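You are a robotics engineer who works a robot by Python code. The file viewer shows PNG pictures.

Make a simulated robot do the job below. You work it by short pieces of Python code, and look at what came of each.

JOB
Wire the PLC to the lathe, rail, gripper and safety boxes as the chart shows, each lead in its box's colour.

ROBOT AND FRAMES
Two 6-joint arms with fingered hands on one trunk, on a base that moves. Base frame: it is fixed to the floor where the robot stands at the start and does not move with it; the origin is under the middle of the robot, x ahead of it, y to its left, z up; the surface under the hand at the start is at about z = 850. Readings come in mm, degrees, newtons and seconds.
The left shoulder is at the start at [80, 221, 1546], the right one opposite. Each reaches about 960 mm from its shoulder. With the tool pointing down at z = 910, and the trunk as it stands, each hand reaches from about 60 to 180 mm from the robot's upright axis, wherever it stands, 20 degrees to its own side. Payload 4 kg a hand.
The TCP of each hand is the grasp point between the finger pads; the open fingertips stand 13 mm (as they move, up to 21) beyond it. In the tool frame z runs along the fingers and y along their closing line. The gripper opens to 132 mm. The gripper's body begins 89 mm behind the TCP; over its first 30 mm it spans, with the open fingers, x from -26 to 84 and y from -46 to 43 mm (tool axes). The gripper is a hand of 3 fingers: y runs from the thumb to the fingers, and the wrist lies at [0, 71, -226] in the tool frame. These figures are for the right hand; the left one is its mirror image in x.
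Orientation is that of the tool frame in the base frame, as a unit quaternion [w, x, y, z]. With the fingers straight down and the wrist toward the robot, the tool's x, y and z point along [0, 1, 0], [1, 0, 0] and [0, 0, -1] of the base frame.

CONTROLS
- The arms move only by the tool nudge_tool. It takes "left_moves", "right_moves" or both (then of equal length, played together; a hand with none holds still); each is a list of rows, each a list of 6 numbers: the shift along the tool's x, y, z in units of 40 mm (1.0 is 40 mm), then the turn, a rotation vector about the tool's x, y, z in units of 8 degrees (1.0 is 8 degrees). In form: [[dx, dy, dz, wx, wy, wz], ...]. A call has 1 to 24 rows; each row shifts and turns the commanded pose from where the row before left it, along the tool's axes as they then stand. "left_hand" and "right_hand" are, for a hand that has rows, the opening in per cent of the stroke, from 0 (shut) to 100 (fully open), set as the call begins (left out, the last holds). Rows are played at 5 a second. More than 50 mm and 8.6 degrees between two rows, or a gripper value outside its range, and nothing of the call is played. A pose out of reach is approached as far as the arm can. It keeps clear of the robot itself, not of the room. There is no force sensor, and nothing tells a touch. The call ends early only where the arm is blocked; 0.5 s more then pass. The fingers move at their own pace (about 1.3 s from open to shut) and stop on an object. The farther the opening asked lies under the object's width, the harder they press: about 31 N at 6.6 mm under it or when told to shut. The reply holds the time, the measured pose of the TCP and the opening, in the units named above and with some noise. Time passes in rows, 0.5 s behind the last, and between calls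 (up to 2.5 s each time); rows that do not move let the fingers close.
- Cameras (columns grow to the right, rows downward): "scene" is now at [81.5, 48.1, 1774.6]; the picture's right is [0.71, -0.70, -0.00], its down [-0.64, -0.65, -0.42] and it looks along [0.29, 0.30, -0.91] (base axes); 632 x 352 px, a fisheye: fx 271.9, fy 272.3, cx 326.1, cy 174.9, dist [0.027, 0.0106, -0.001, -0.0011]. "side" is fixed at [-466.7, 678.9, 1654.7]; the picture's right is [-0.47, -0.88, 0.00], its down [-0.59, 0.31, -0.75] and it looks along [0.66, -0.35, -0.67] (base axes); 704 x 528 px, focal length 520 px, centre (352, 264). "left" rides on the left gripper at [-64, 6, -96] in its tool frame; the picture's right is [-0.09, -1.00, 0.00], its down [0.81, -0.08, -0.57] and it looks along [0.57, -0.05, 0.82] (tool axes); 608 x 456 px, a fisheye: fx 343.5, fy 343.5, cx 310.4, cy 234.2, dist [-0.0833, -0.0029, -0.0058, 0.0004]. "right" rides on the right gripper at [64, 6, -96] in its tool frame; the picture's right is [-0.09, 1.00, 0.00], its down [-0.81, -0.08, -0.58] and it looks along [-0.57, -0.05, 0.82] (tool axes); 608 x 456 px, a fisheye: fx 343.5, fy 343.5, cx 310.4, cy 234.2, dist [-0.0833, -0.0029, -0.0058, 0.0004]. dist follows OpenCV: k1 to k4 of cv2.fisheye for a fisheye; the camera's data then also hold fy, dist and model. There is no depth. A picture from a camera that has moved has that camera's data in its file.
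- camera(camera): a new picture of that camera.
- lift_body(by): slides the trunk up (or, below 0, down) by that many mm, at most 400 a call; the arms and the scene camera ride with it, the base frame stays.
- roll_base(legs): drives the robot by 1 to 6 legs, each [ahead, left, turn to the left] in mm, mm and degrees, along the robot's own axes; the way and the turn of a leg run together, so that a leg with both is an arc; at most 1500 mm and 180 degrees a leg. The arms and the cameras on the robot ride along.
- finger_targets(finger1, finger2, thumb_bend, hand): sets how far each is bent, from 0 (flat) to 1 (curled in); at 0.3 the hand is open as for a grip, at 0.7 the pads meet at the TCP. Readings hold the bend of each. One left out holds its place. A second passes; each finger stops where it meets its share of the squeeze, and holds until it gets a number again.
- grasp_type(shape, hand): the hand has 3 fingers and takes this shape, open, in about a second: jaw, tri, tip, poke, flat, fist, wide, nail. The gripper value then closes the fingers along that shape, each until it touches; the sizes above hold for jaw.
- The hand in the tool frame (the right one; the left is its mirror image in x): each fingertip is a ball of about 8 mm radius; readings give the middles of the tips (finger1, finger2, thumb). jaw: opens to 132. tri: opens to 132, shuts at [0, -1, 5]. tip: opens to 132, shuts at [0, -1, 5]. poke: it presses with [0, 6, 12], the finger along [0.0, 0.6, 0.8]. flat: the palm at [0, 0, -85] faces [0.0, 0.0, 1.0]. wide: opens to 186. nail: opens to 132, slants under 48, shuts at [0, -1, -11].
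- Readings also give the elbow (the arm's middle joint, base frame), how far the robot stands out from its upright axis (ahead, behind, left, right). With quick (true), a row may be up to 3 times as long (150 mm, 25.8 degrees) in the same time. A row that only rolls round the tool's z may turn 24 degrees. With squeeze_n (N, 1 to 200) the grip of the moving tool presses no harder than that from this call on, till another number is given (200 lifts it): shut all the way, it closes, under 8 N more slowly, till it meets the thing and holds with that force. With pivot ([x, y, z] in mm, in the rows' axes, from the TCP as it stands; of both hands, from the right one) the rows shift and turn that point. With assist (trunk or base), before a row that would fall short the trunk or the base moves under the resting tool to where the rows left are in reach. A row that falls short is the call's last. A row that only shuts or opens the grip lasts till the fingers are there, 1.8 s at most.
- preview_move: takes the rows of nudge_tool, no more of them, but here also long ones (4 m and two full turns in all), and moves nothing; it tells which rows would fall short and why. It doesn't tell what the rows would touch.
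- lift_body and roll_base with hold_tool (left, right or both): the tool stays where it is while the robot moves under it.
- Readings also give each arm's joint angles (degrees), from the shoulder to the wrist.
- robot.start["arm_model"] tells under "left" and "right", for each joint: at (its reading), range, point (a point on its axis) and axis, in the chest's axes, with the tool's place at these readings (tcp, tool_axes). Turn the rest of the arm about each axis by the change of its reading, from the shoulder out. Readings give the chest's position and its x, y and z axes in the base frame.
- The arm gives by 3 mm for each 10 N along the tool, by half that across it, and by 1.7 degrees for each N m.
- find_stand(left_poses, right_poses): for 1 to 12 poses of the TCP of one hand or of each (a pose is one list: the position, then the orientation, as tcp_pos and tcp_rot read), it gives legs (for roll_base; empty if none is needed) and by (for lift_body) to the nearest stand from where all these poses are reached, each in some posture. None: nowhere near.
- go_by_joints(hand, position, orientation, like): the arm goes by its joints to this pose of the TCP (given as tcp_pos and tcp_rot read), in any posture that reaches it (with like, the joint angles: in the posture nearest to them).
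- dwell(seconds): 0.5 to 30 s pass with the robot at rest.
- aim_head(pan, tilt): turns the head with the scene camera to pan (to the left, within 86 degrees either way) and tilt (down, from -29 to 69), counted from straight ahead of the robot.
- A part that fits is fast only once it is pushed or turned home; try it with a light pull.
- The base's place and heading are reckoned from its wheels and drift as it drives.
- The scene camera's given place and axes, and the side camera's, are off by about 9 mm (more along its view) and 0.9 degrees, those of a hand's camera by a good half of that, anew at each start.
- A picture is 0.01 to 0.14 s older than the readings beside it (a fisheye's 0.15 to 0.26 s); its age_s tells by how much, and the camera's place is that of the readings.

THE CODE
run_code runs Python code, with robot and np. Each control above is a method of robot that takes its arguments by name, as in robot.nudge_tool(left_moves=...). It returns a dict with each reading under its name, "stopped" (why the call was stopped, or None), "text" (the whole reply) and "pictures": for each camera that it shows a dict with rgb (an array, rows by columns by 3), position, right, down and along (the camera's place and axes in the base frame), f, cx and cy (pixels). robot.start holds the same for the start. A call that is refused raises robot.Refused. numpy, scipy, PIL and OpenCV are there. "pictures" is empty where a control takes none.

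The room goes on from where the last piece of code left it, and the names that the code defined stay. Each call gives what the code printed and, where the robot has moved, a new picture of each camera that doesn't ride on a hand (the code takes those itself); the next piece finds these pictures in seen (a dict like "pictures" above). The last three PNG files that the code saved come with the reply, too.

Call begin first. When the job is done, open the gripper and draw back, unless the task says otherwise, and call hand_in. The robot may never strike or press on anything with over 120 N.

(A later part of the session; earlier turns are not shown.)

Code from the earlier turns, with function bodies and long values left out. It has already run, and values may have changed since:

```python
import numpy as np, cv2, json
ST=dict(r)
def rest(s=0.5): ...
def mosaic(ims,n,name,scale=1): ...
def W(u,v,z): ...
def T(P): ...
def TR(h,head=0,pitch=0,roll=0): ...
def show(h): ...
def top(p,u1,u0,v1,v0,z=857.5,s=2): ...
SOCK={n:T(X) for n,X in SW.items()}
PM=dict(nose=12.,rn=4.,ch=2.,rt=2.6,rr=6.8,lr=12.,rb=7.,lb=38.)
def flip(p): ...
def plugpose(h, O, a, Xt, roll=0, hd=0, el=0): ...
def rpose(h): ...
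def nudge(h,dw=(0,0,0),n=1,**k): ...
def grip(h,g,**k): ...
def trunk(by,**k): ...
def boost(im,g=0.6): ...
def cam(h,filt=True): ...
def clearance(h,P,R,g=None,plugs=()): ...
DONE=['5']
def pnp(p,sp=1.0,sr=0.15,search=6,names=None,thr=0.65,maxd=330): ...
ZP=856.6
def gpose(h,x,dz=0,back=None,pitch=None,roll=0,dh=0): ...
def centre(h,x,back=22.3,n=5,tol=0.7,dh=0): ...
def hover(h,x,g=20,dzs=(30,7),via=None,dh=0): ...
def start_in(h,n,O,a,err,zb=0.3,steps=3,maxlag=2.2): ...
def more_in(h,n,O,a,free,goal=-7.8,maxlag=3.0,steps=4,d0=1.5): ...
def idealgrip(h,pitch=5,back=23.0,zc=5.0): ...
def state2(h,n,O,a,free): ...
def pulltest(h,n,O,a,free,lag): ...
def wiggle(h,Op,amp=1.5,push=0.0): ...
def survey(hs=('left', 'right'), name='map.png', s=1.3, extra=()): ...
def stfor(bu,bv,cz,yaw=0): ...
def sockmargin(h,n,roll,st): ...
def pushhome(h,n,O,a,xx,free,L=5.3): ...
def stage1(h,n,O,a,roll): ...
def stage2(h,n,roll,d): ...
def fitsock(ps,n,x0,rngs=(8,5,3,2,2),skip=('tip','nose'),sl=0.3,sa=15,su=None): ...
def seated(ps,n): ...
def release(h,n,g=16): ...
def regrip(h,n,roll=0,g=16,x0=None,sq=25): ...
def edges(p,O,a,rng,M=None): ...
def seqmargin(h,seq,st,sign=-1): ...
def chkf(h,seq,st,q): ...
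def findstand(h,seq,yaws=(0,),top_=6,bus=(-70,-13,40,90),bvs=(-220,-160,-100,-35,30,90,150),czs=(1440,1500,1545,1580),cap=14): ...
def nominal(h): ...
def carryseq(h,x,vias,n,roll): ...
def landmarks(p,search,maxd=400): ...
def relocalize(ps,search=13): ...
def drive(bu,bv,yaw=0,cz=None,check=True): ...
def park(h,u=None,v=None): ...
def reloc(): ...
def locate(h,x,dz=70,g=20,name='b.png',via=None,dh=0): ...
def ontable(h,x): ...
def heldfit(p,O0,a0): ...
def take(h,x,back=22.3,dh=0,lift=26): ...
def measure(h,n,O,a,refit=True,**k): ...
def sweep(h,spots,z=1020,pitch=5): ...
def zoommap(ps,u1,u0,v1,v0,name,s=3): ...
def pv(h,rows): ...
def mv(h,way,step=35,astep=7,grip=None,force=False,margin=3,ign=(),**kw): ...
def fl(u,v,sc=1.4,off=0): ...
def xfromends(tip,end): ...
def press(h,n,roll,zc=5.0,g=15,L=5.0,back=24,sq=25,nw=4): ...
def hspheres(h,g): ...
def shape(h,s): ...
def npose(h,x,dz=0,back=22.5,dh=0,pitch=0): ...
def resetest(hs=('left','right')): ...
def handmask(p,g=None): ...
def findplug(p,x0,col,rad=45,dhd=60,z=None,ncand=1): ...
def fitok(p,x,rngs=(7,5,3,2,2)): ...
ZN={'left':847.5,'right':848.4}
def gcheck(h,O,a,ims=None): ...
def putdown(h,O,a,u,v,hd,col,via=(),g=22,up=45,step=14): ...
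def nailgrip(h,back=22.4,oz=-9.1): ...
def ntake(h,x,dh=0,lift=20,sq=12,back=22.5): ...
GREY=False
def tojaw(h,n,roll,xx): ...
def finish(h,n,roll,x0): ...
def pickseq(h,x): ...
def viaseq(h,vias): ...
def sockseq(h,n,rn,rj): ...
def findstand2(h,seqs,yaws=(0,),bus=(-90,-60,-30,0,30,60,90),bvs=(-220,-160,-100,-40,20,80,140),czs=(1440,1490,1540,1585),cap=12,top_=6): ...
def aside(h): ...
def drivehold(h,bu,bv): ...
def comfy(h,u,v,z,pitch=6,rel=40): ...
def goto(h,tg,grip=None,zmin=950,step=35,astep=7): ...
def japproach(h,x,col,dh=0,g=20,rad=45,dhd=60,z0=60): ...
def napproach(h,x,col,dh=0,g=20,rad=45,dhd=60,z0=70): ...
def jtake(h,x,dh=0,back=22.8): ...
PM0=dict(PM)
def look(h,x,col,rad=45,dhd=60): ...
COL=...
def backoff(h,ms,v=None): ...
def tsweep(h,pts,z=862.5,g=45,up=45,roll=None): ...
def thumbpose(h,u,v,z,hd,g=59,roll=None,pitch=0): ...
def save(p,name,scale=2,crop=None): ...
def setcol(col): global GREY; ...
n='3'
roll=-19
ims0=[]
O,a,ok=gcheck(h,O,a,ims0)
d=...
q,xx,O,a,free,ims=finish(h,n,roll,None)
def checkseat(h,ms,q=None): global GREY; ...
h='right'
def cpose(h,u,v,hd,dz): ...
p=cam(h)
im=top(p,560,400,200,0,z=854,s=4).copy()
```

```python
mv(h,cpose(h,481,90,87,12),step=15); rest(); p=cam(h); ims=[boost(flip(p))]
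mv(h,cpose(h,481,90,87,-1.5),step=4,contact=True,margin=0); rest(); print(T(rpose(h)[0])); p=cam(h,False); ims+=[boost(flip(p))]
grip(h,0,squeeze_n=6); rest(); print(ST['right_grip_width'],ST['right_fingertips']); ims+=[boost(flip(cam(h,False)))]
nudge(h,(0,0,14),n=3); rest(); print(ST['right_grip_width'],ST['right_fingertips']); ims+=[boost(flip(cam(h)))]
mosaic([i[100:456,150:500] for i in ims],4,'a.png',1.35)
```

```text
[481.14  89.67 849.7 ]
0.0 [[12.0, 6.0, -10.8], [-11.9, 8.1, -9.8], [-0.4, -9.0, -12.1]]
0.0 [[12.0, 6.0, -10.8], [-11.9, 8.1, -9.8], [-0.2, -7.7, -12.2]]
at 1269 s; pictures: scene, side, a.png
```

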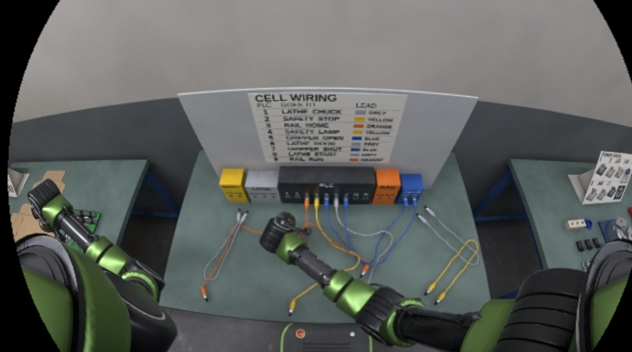

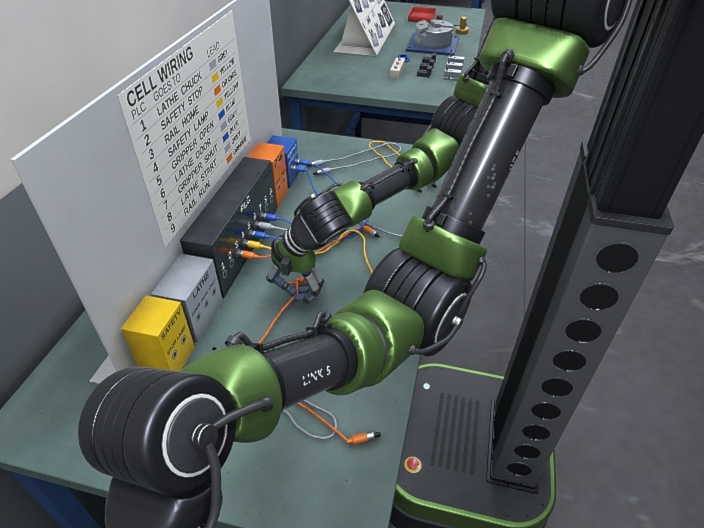

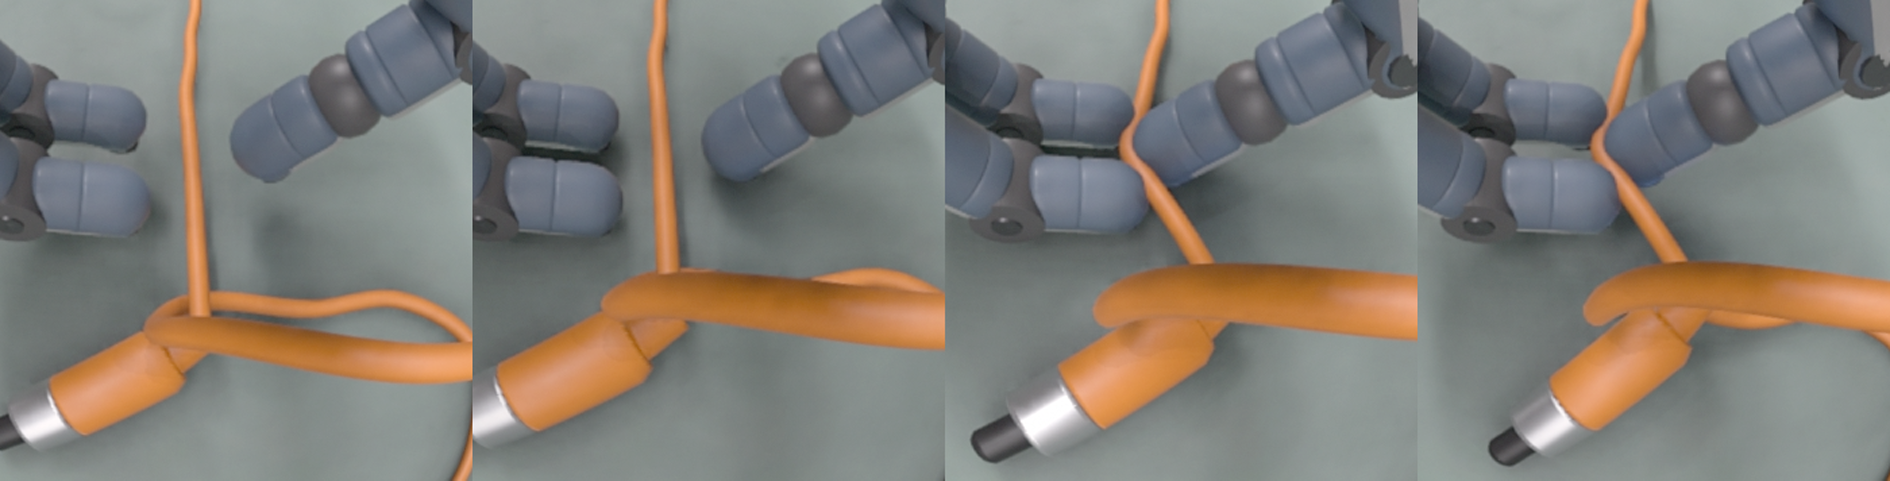

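```python
ims=[]
for (u,v,hd) in ((497,112,78),(512,137,72),(522,165,72)):
    mv(h,cpose(h,u,v,hd,14),step=6,astep=3); rest(); ims.append(boost(flip(cam(h))))
mosaic(ims,3,'a.png',1)
```

```text
at 1277 s; pictures: scene, side, a.png
```

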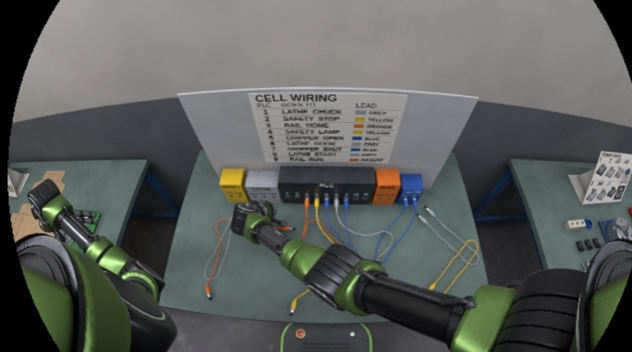

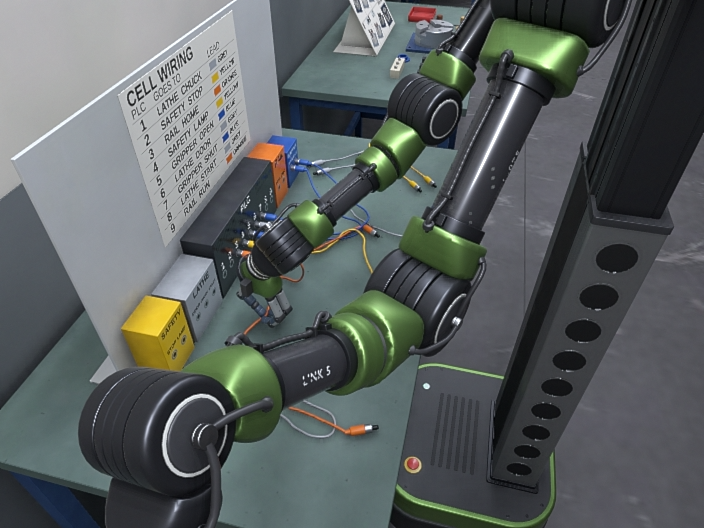

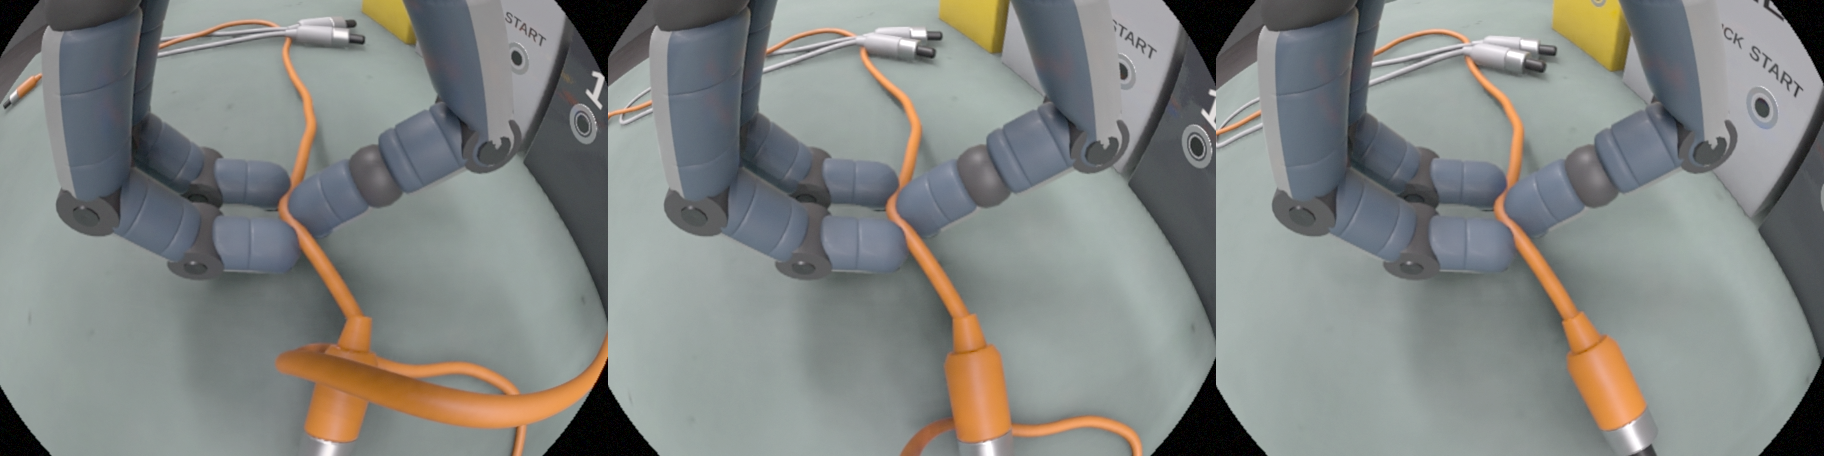

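```python
mv(h,[cpose(h,520,180,88,12),cpose(h,520,180,88,1)],step=6,astep=3,contact=True); grip(h,16); rest(); nudge(h,(0,0,55),n=4,contact=True); rest(); resetest([h])
goto(h,comfy(h,450,-430,1010)); trunk(min(90,ST['trunk travel left (down, up)'][1]-1))
h='left'; shape(h,'jaw'); goto(h,comfy(h,400,420,1020),grip=100)
ps=sweep('left',[(400,380),(520,300),(420,250),(520,130),(470,20)])
zoommap(ps,650,200,500,-100,'a.png',s=2.6)
```

```text
at 1308 s; pictures: scene, side, a.png
```

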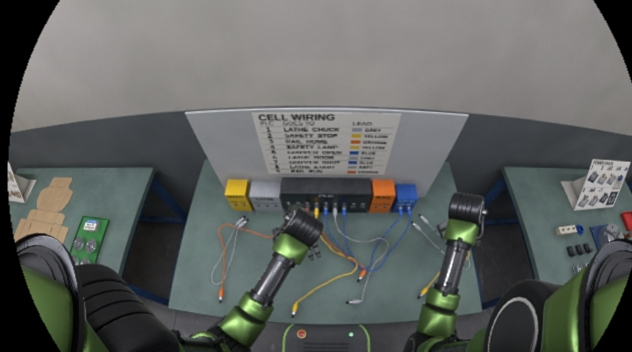

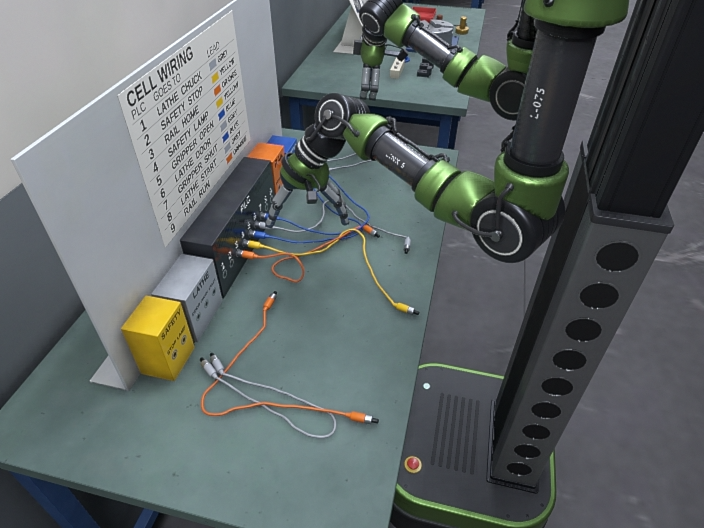

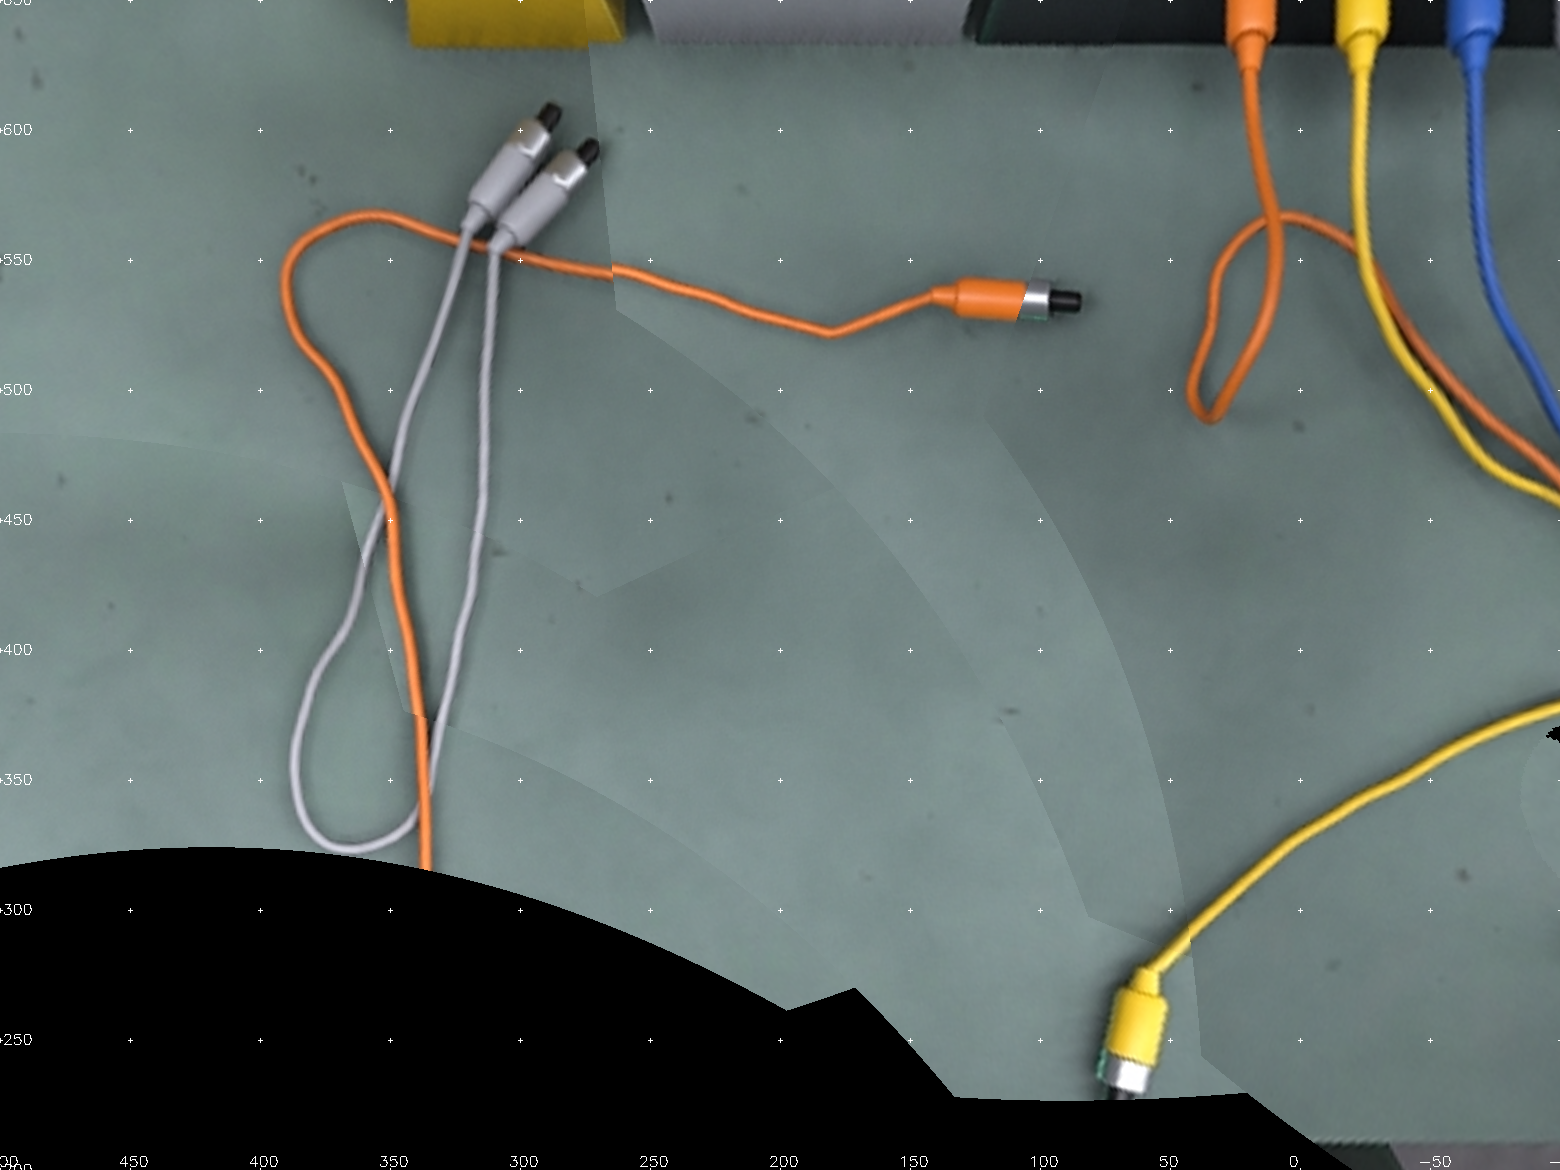

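```python
def gridtop(p,u1,u0,v1,v0,z=854,s=4,d=20):
    im=top(p,u1,u0,v1,v0,z=z,s=s).copy()
    for u in range(int(np.ceil(u0/d)*d),int(u1)+1,d):
        cv2.putText(im,str(u),(2,int((u1-u)*s)+4),0,0.4,(255,255,255),1)
        for v in range(int(np.ceil(v0/d)*d),int(v1)+1,d): cv2.drawMarker(im,(int((v1-v)*s),int((u1-u)*s)),(255,255,255),cv2.MARKER_CROSS,5)
    for v in range(int(np.ceil(v0/d)*d),int(v1)+1,d): cv2.putText(im,str(v),(int((v1-v)*s)-12,im.shape[0]-4),0,0.4,(255,255,255),1)
    return im
h='left'; shape(h,'nail'); goto(h,cpose(h,515,311,-3,50),grip=9,zmin=935); rest(); p0=cam(h)
mv(h,cpose(h,515,311,-3,16),step=15); rest(); p=cam(h); show(h)
mosaic([gridtop(p0,600,440,400,240),gridtop(p,600,440,400,240),boost(flip(p))],3,'a.png',1)
```

```text
left UVZ [515.43 311.02 863.78] head -3.0 z [-0. -0. -1.] grip 11.6 q [9.6, 7.4, 0.0, 66.9, -42.0, -70.1, -89.1]
at 1313 s; pictures: scene, side, a.png
```

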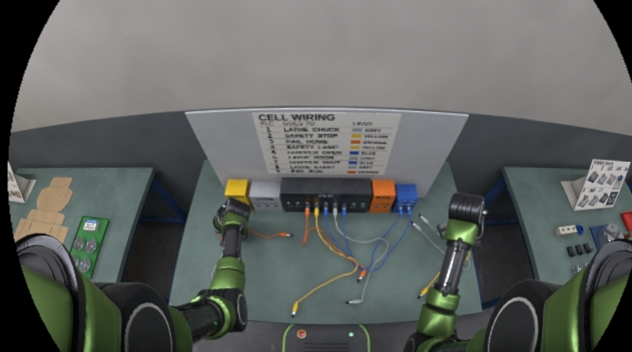

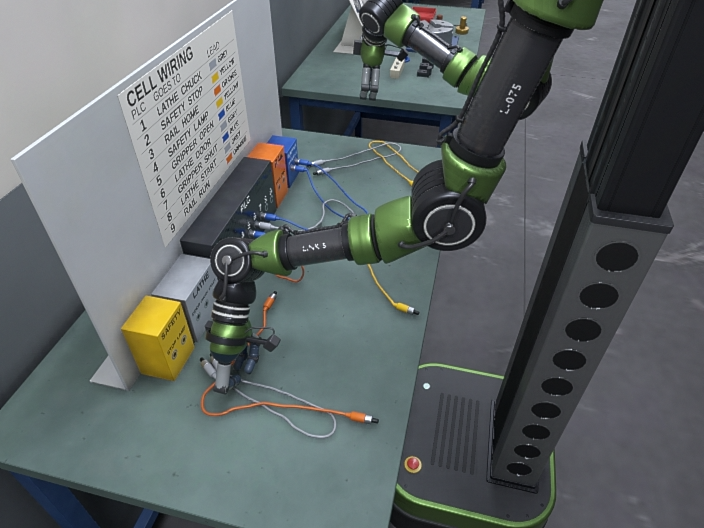

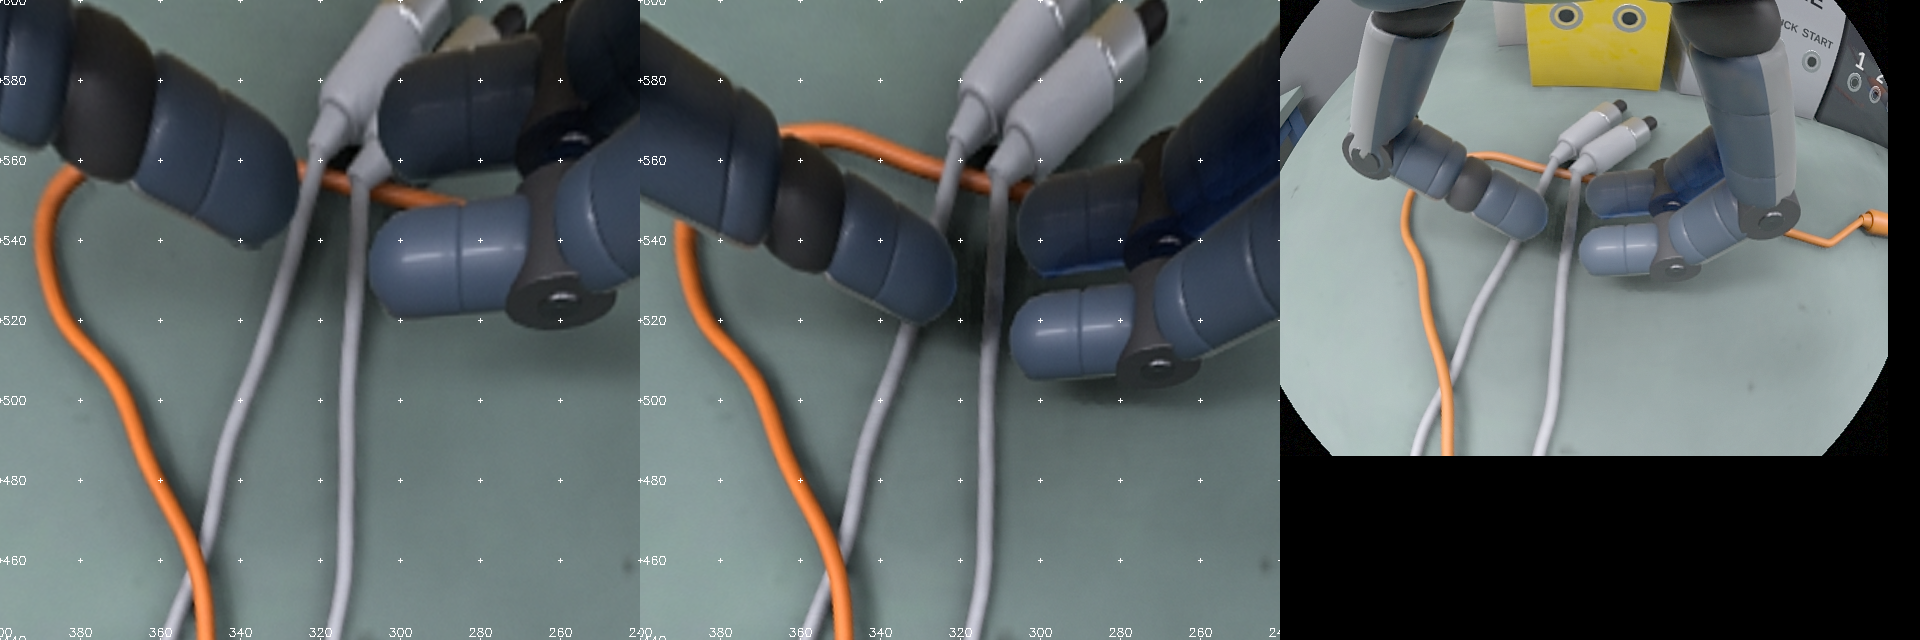

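```python
mv(h,cpose(h,508,310.5,-3,12),step=15)
mv(h,cpose(h,508,310.5,-3,-1.2),step=4,contact=True,margin=0); rest(); print(T(rpose(h)[0])); ims=[boost(flip(cam(h,False)))]
grip(h,0,squeeze_n=3); rest(); print(ST[h+'_grip_width'],ST[h+'_fingertips']); ims+=[boost(flip(cam(h,False)))]
nudge(h,(0,0,16),n=3); rest(); print(ST[h+'_grip_width'],ST[h+'_fingertips']); ims+=[boost(flip(cam(h)))]
mosaic([i[50:400,120:470] for i in ims],3,'a.png',1.5)
```

```text
[508.8  311.12 848.  ]
0.0 [[-12.4, 4.2, -10.2], [12.1, 4.4, -9.6], [-0.5, -7.8, -12.1]]
0.0 [[-12.4, 4.2, -10.2], [12.1, 4.4, -9.6], [0.0, -7.5, -11.4]]
at 1319 s; pictures: scene, side, a.png
```

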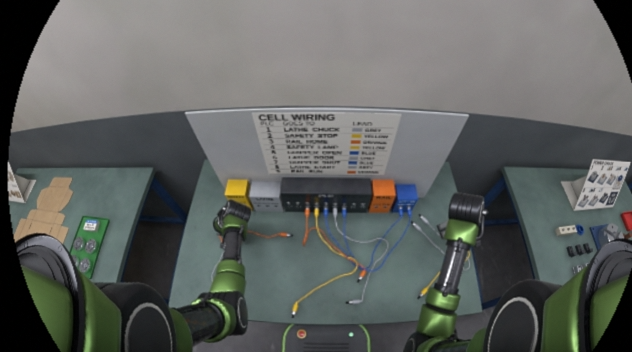

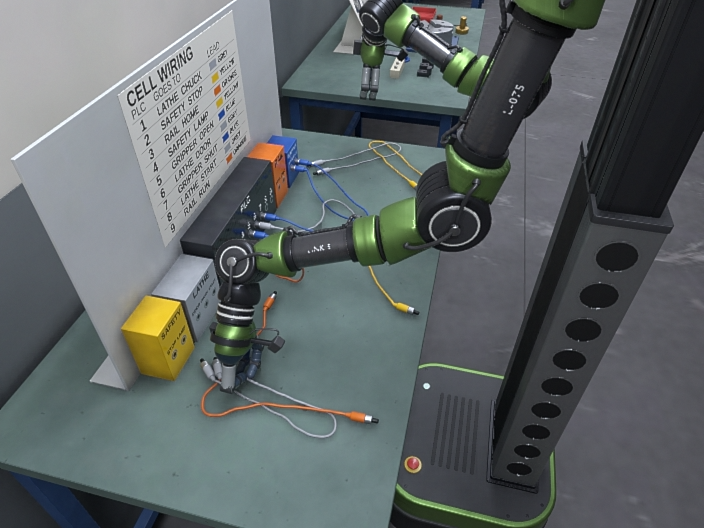

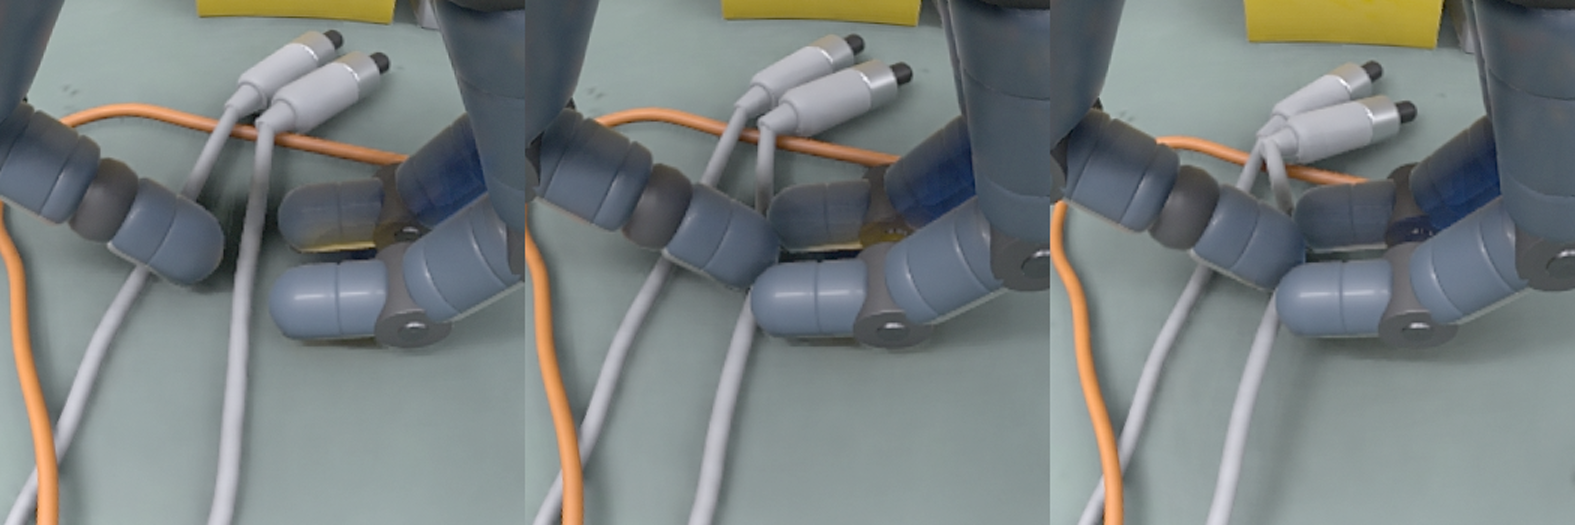

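```python
nudge(h,(0,0,8),n=2); ims=[]
for (u,v,hd,dz) in ((478,290,-15,24),(440,255,-35,22),(392,205,-55,16)):
    mv(h,cpose(h,u,v,hd,dz),step=7,astep=3); rest(); ims.append(boost(flip(cam(h))))
mosaic(ims,3,'a.png',1)
```

```text
at 1330 s; pictures: scene, side, a.png
```

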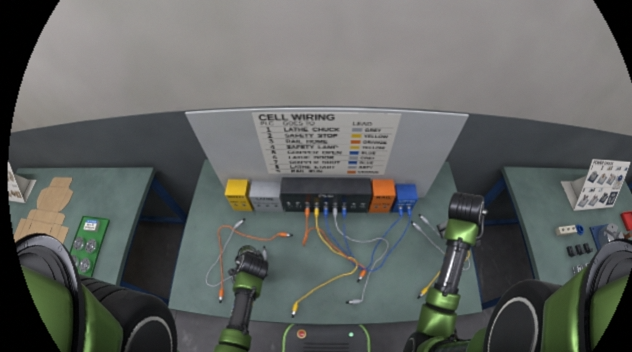

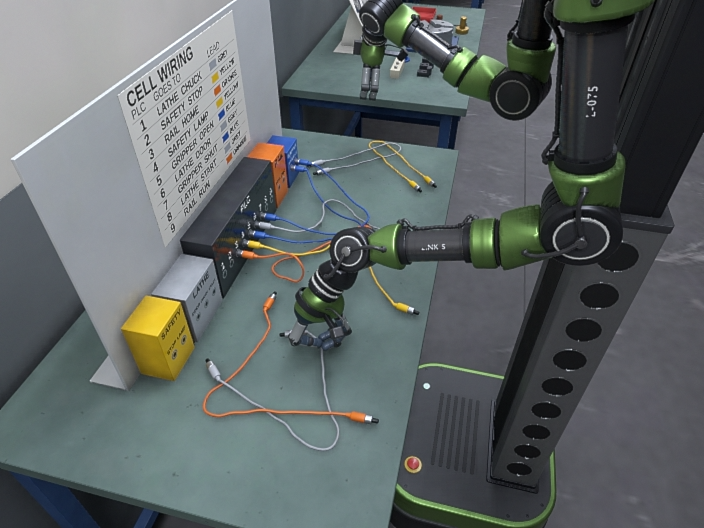

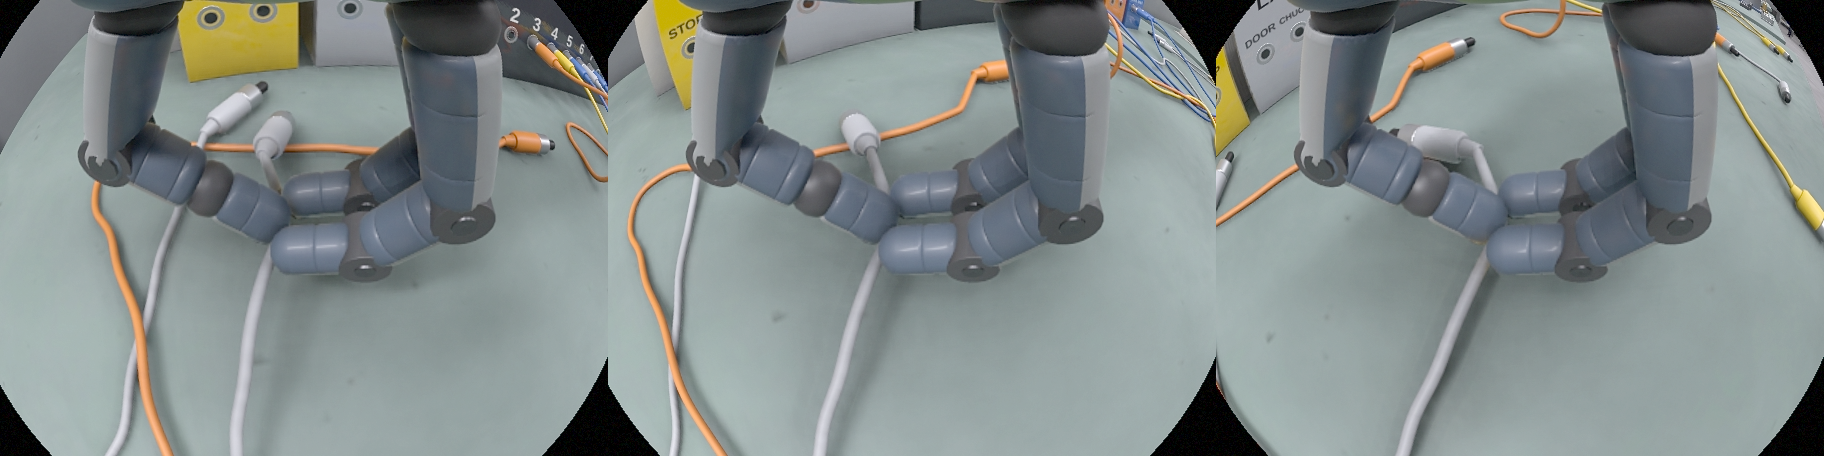

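```python
mv(h,[cpose(h,392,185,-60,10),cpose(h,392,185,-60,1)],step=6,astep=3,contact=True); grip(h,16); rest(); nudge(h,(0,0,60),n=4,contact=True); rest(); resetest([h]); pA=cam(h)
x,p=napproach(h,[600,294,ZP,-38,0],'g',rad=30,dhd=35,z0=55)
print(clearance(h,*npose(h,x,0),26,DONE))
save(gridtop(pA,560,330,330,60,s=3),'a.png',1)
```

```text
look [587.34 294.51 856.6  -42.19   0.  ] score 1.63 e 0.21
{'box': np.float64(14.451839433612992), 'board': np.float64(79.67006377488087), 'table': np.float64(0.0), 'plug': np.float64(217.4450883991937)}
at 1341 s; pictures: scene, side, b.png, a.png
```

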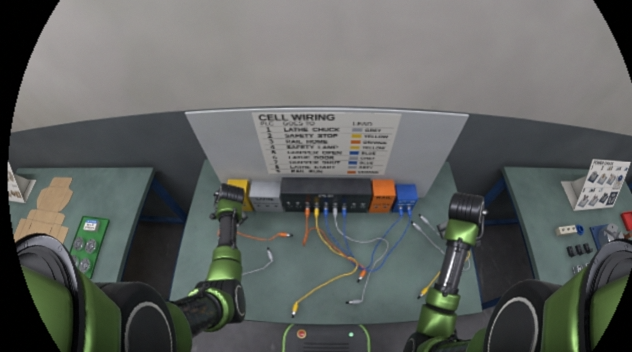

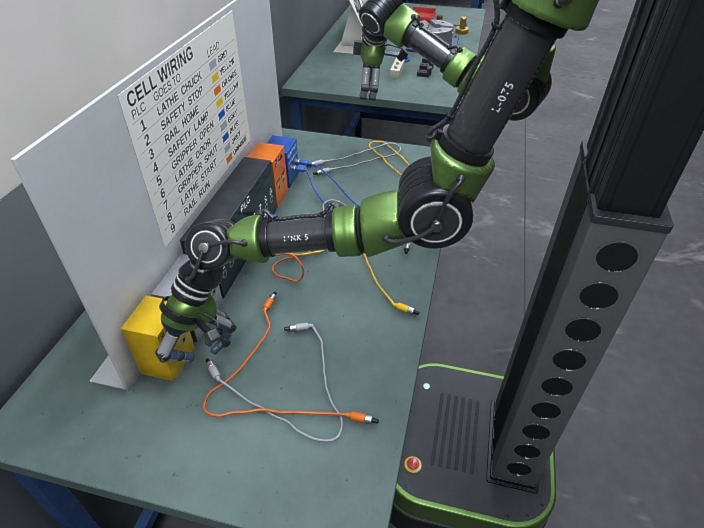

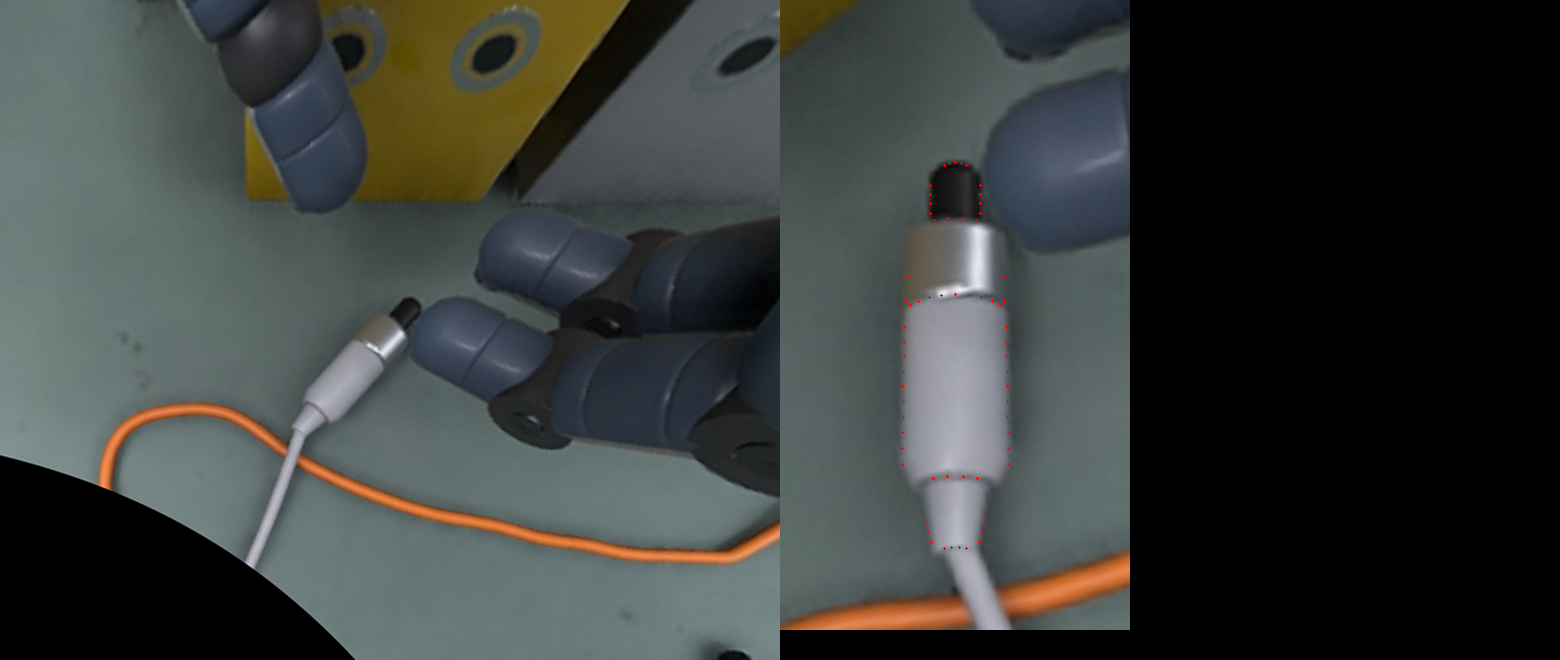

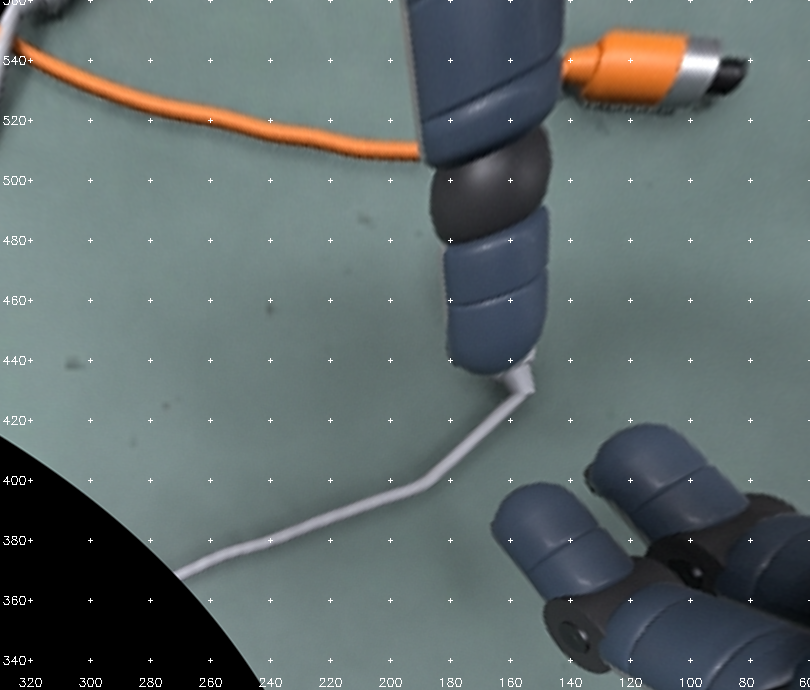

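```python
nudge(h,(-25,0,30),n=2); x,p=japproach(h,x,'g',rad=15,dhd=15,z0=50)
O,a,ims=jtake(h,x,back=22)
x,p=putdown(h,O,a,462,245,-62,'g',via=[plugpose(h,O,a,[545,275,890],0,hd=-48),plugpose(h,O,a,[470,245,880],0,hd=-60)],up=70,step=10)
ps=sweep('left',[(400,380),(420,250),(500,130)])
zoommap(ps,650,200,500,0,'a.png',s=2.2)
```

```text
look [587.43 293.77 856.6  -42.26   0.  ] score 1.62 e 0.32
 O [21.62 -1.1   8.86] a [ 1.   -0.    0.05] e 0.53 cmd [570.65 307.96 863.1 ] read [571.01 307.9  864.6 ]
{'body': 0.77, 'end': 1.67, 'front': -0.32, 'joint': 0.85, 'neck': 1.1, 'nose': 0.16, 'relief': -0.32, 'ring': 0.94, 'tip': 0.17}
held [21.24 -1.61  8.84] [ 1.   -0.03  0.05] 0.27 13.1
lifted [20.87 -1.61  8.82] [ 1.   -0.03  0.05] 0.27 12.7
plug not found (0.924799765253309, np.int64(507), np.int64(248), np.int64(-62))
at 1370 s; pictures: scene, side, b.png, a.png
```

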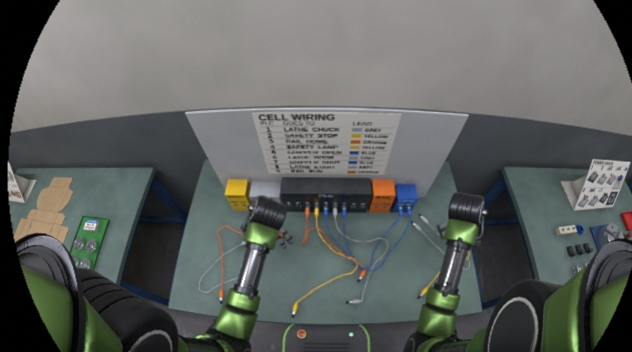

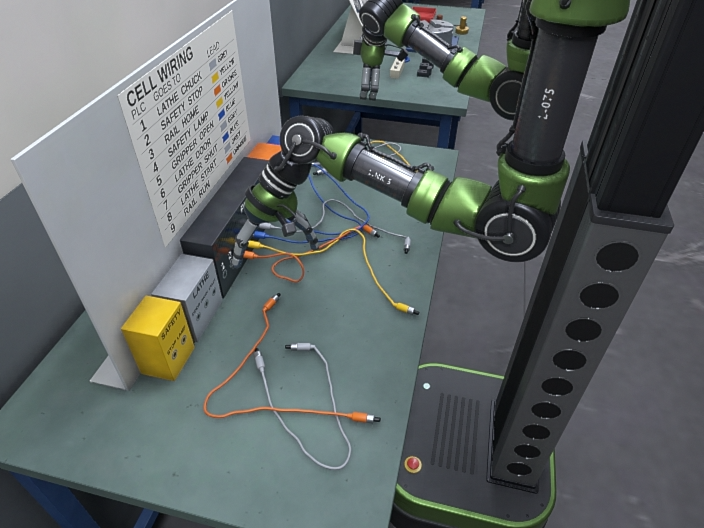

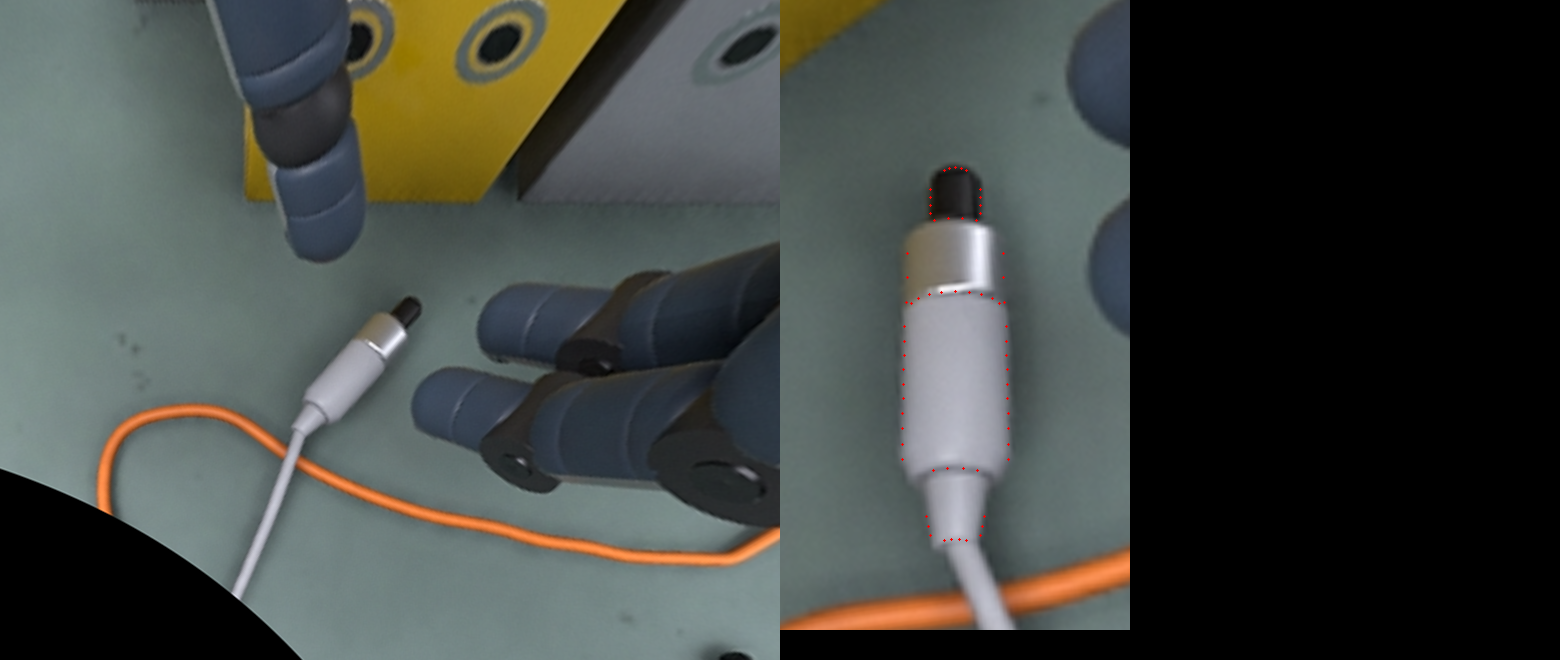

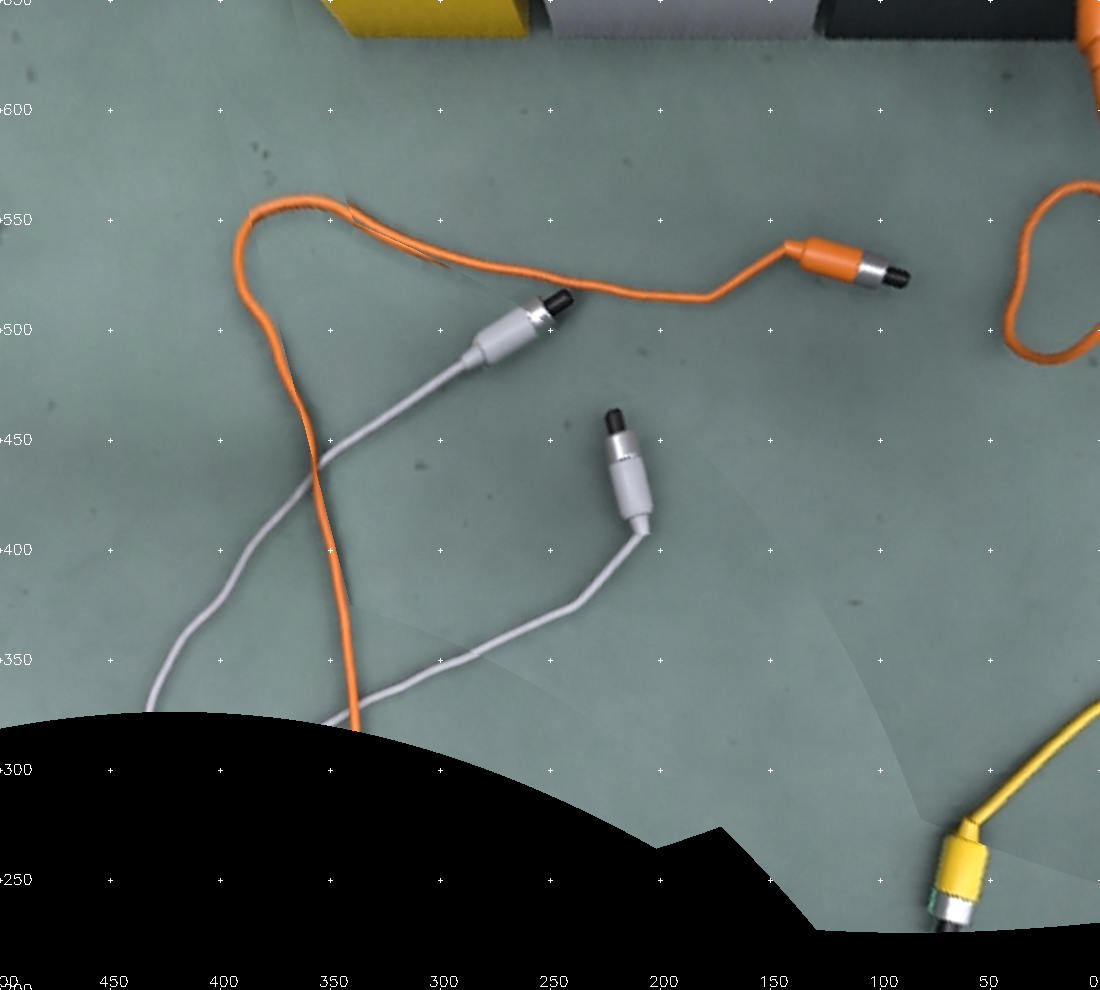

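```python
goto('left',comfy('left',430,430,1060))
h='right'; shape(h,'nail'); goto(h,cpose(h,420,-140,55,75),grip=60,zmin=935); rest(); p0=cam(h)
mv(h,cpose(h,448,-98,55,45),grip=12); rest(); p=cam(h)
mosaic([gridtop(p0,540,340,0,-240,z=856),gridtop(p,540,340,0,-240,z=856)],2,'a.png',1)
```

```text
at 1377 s; pictures: scene, side, a.png
```

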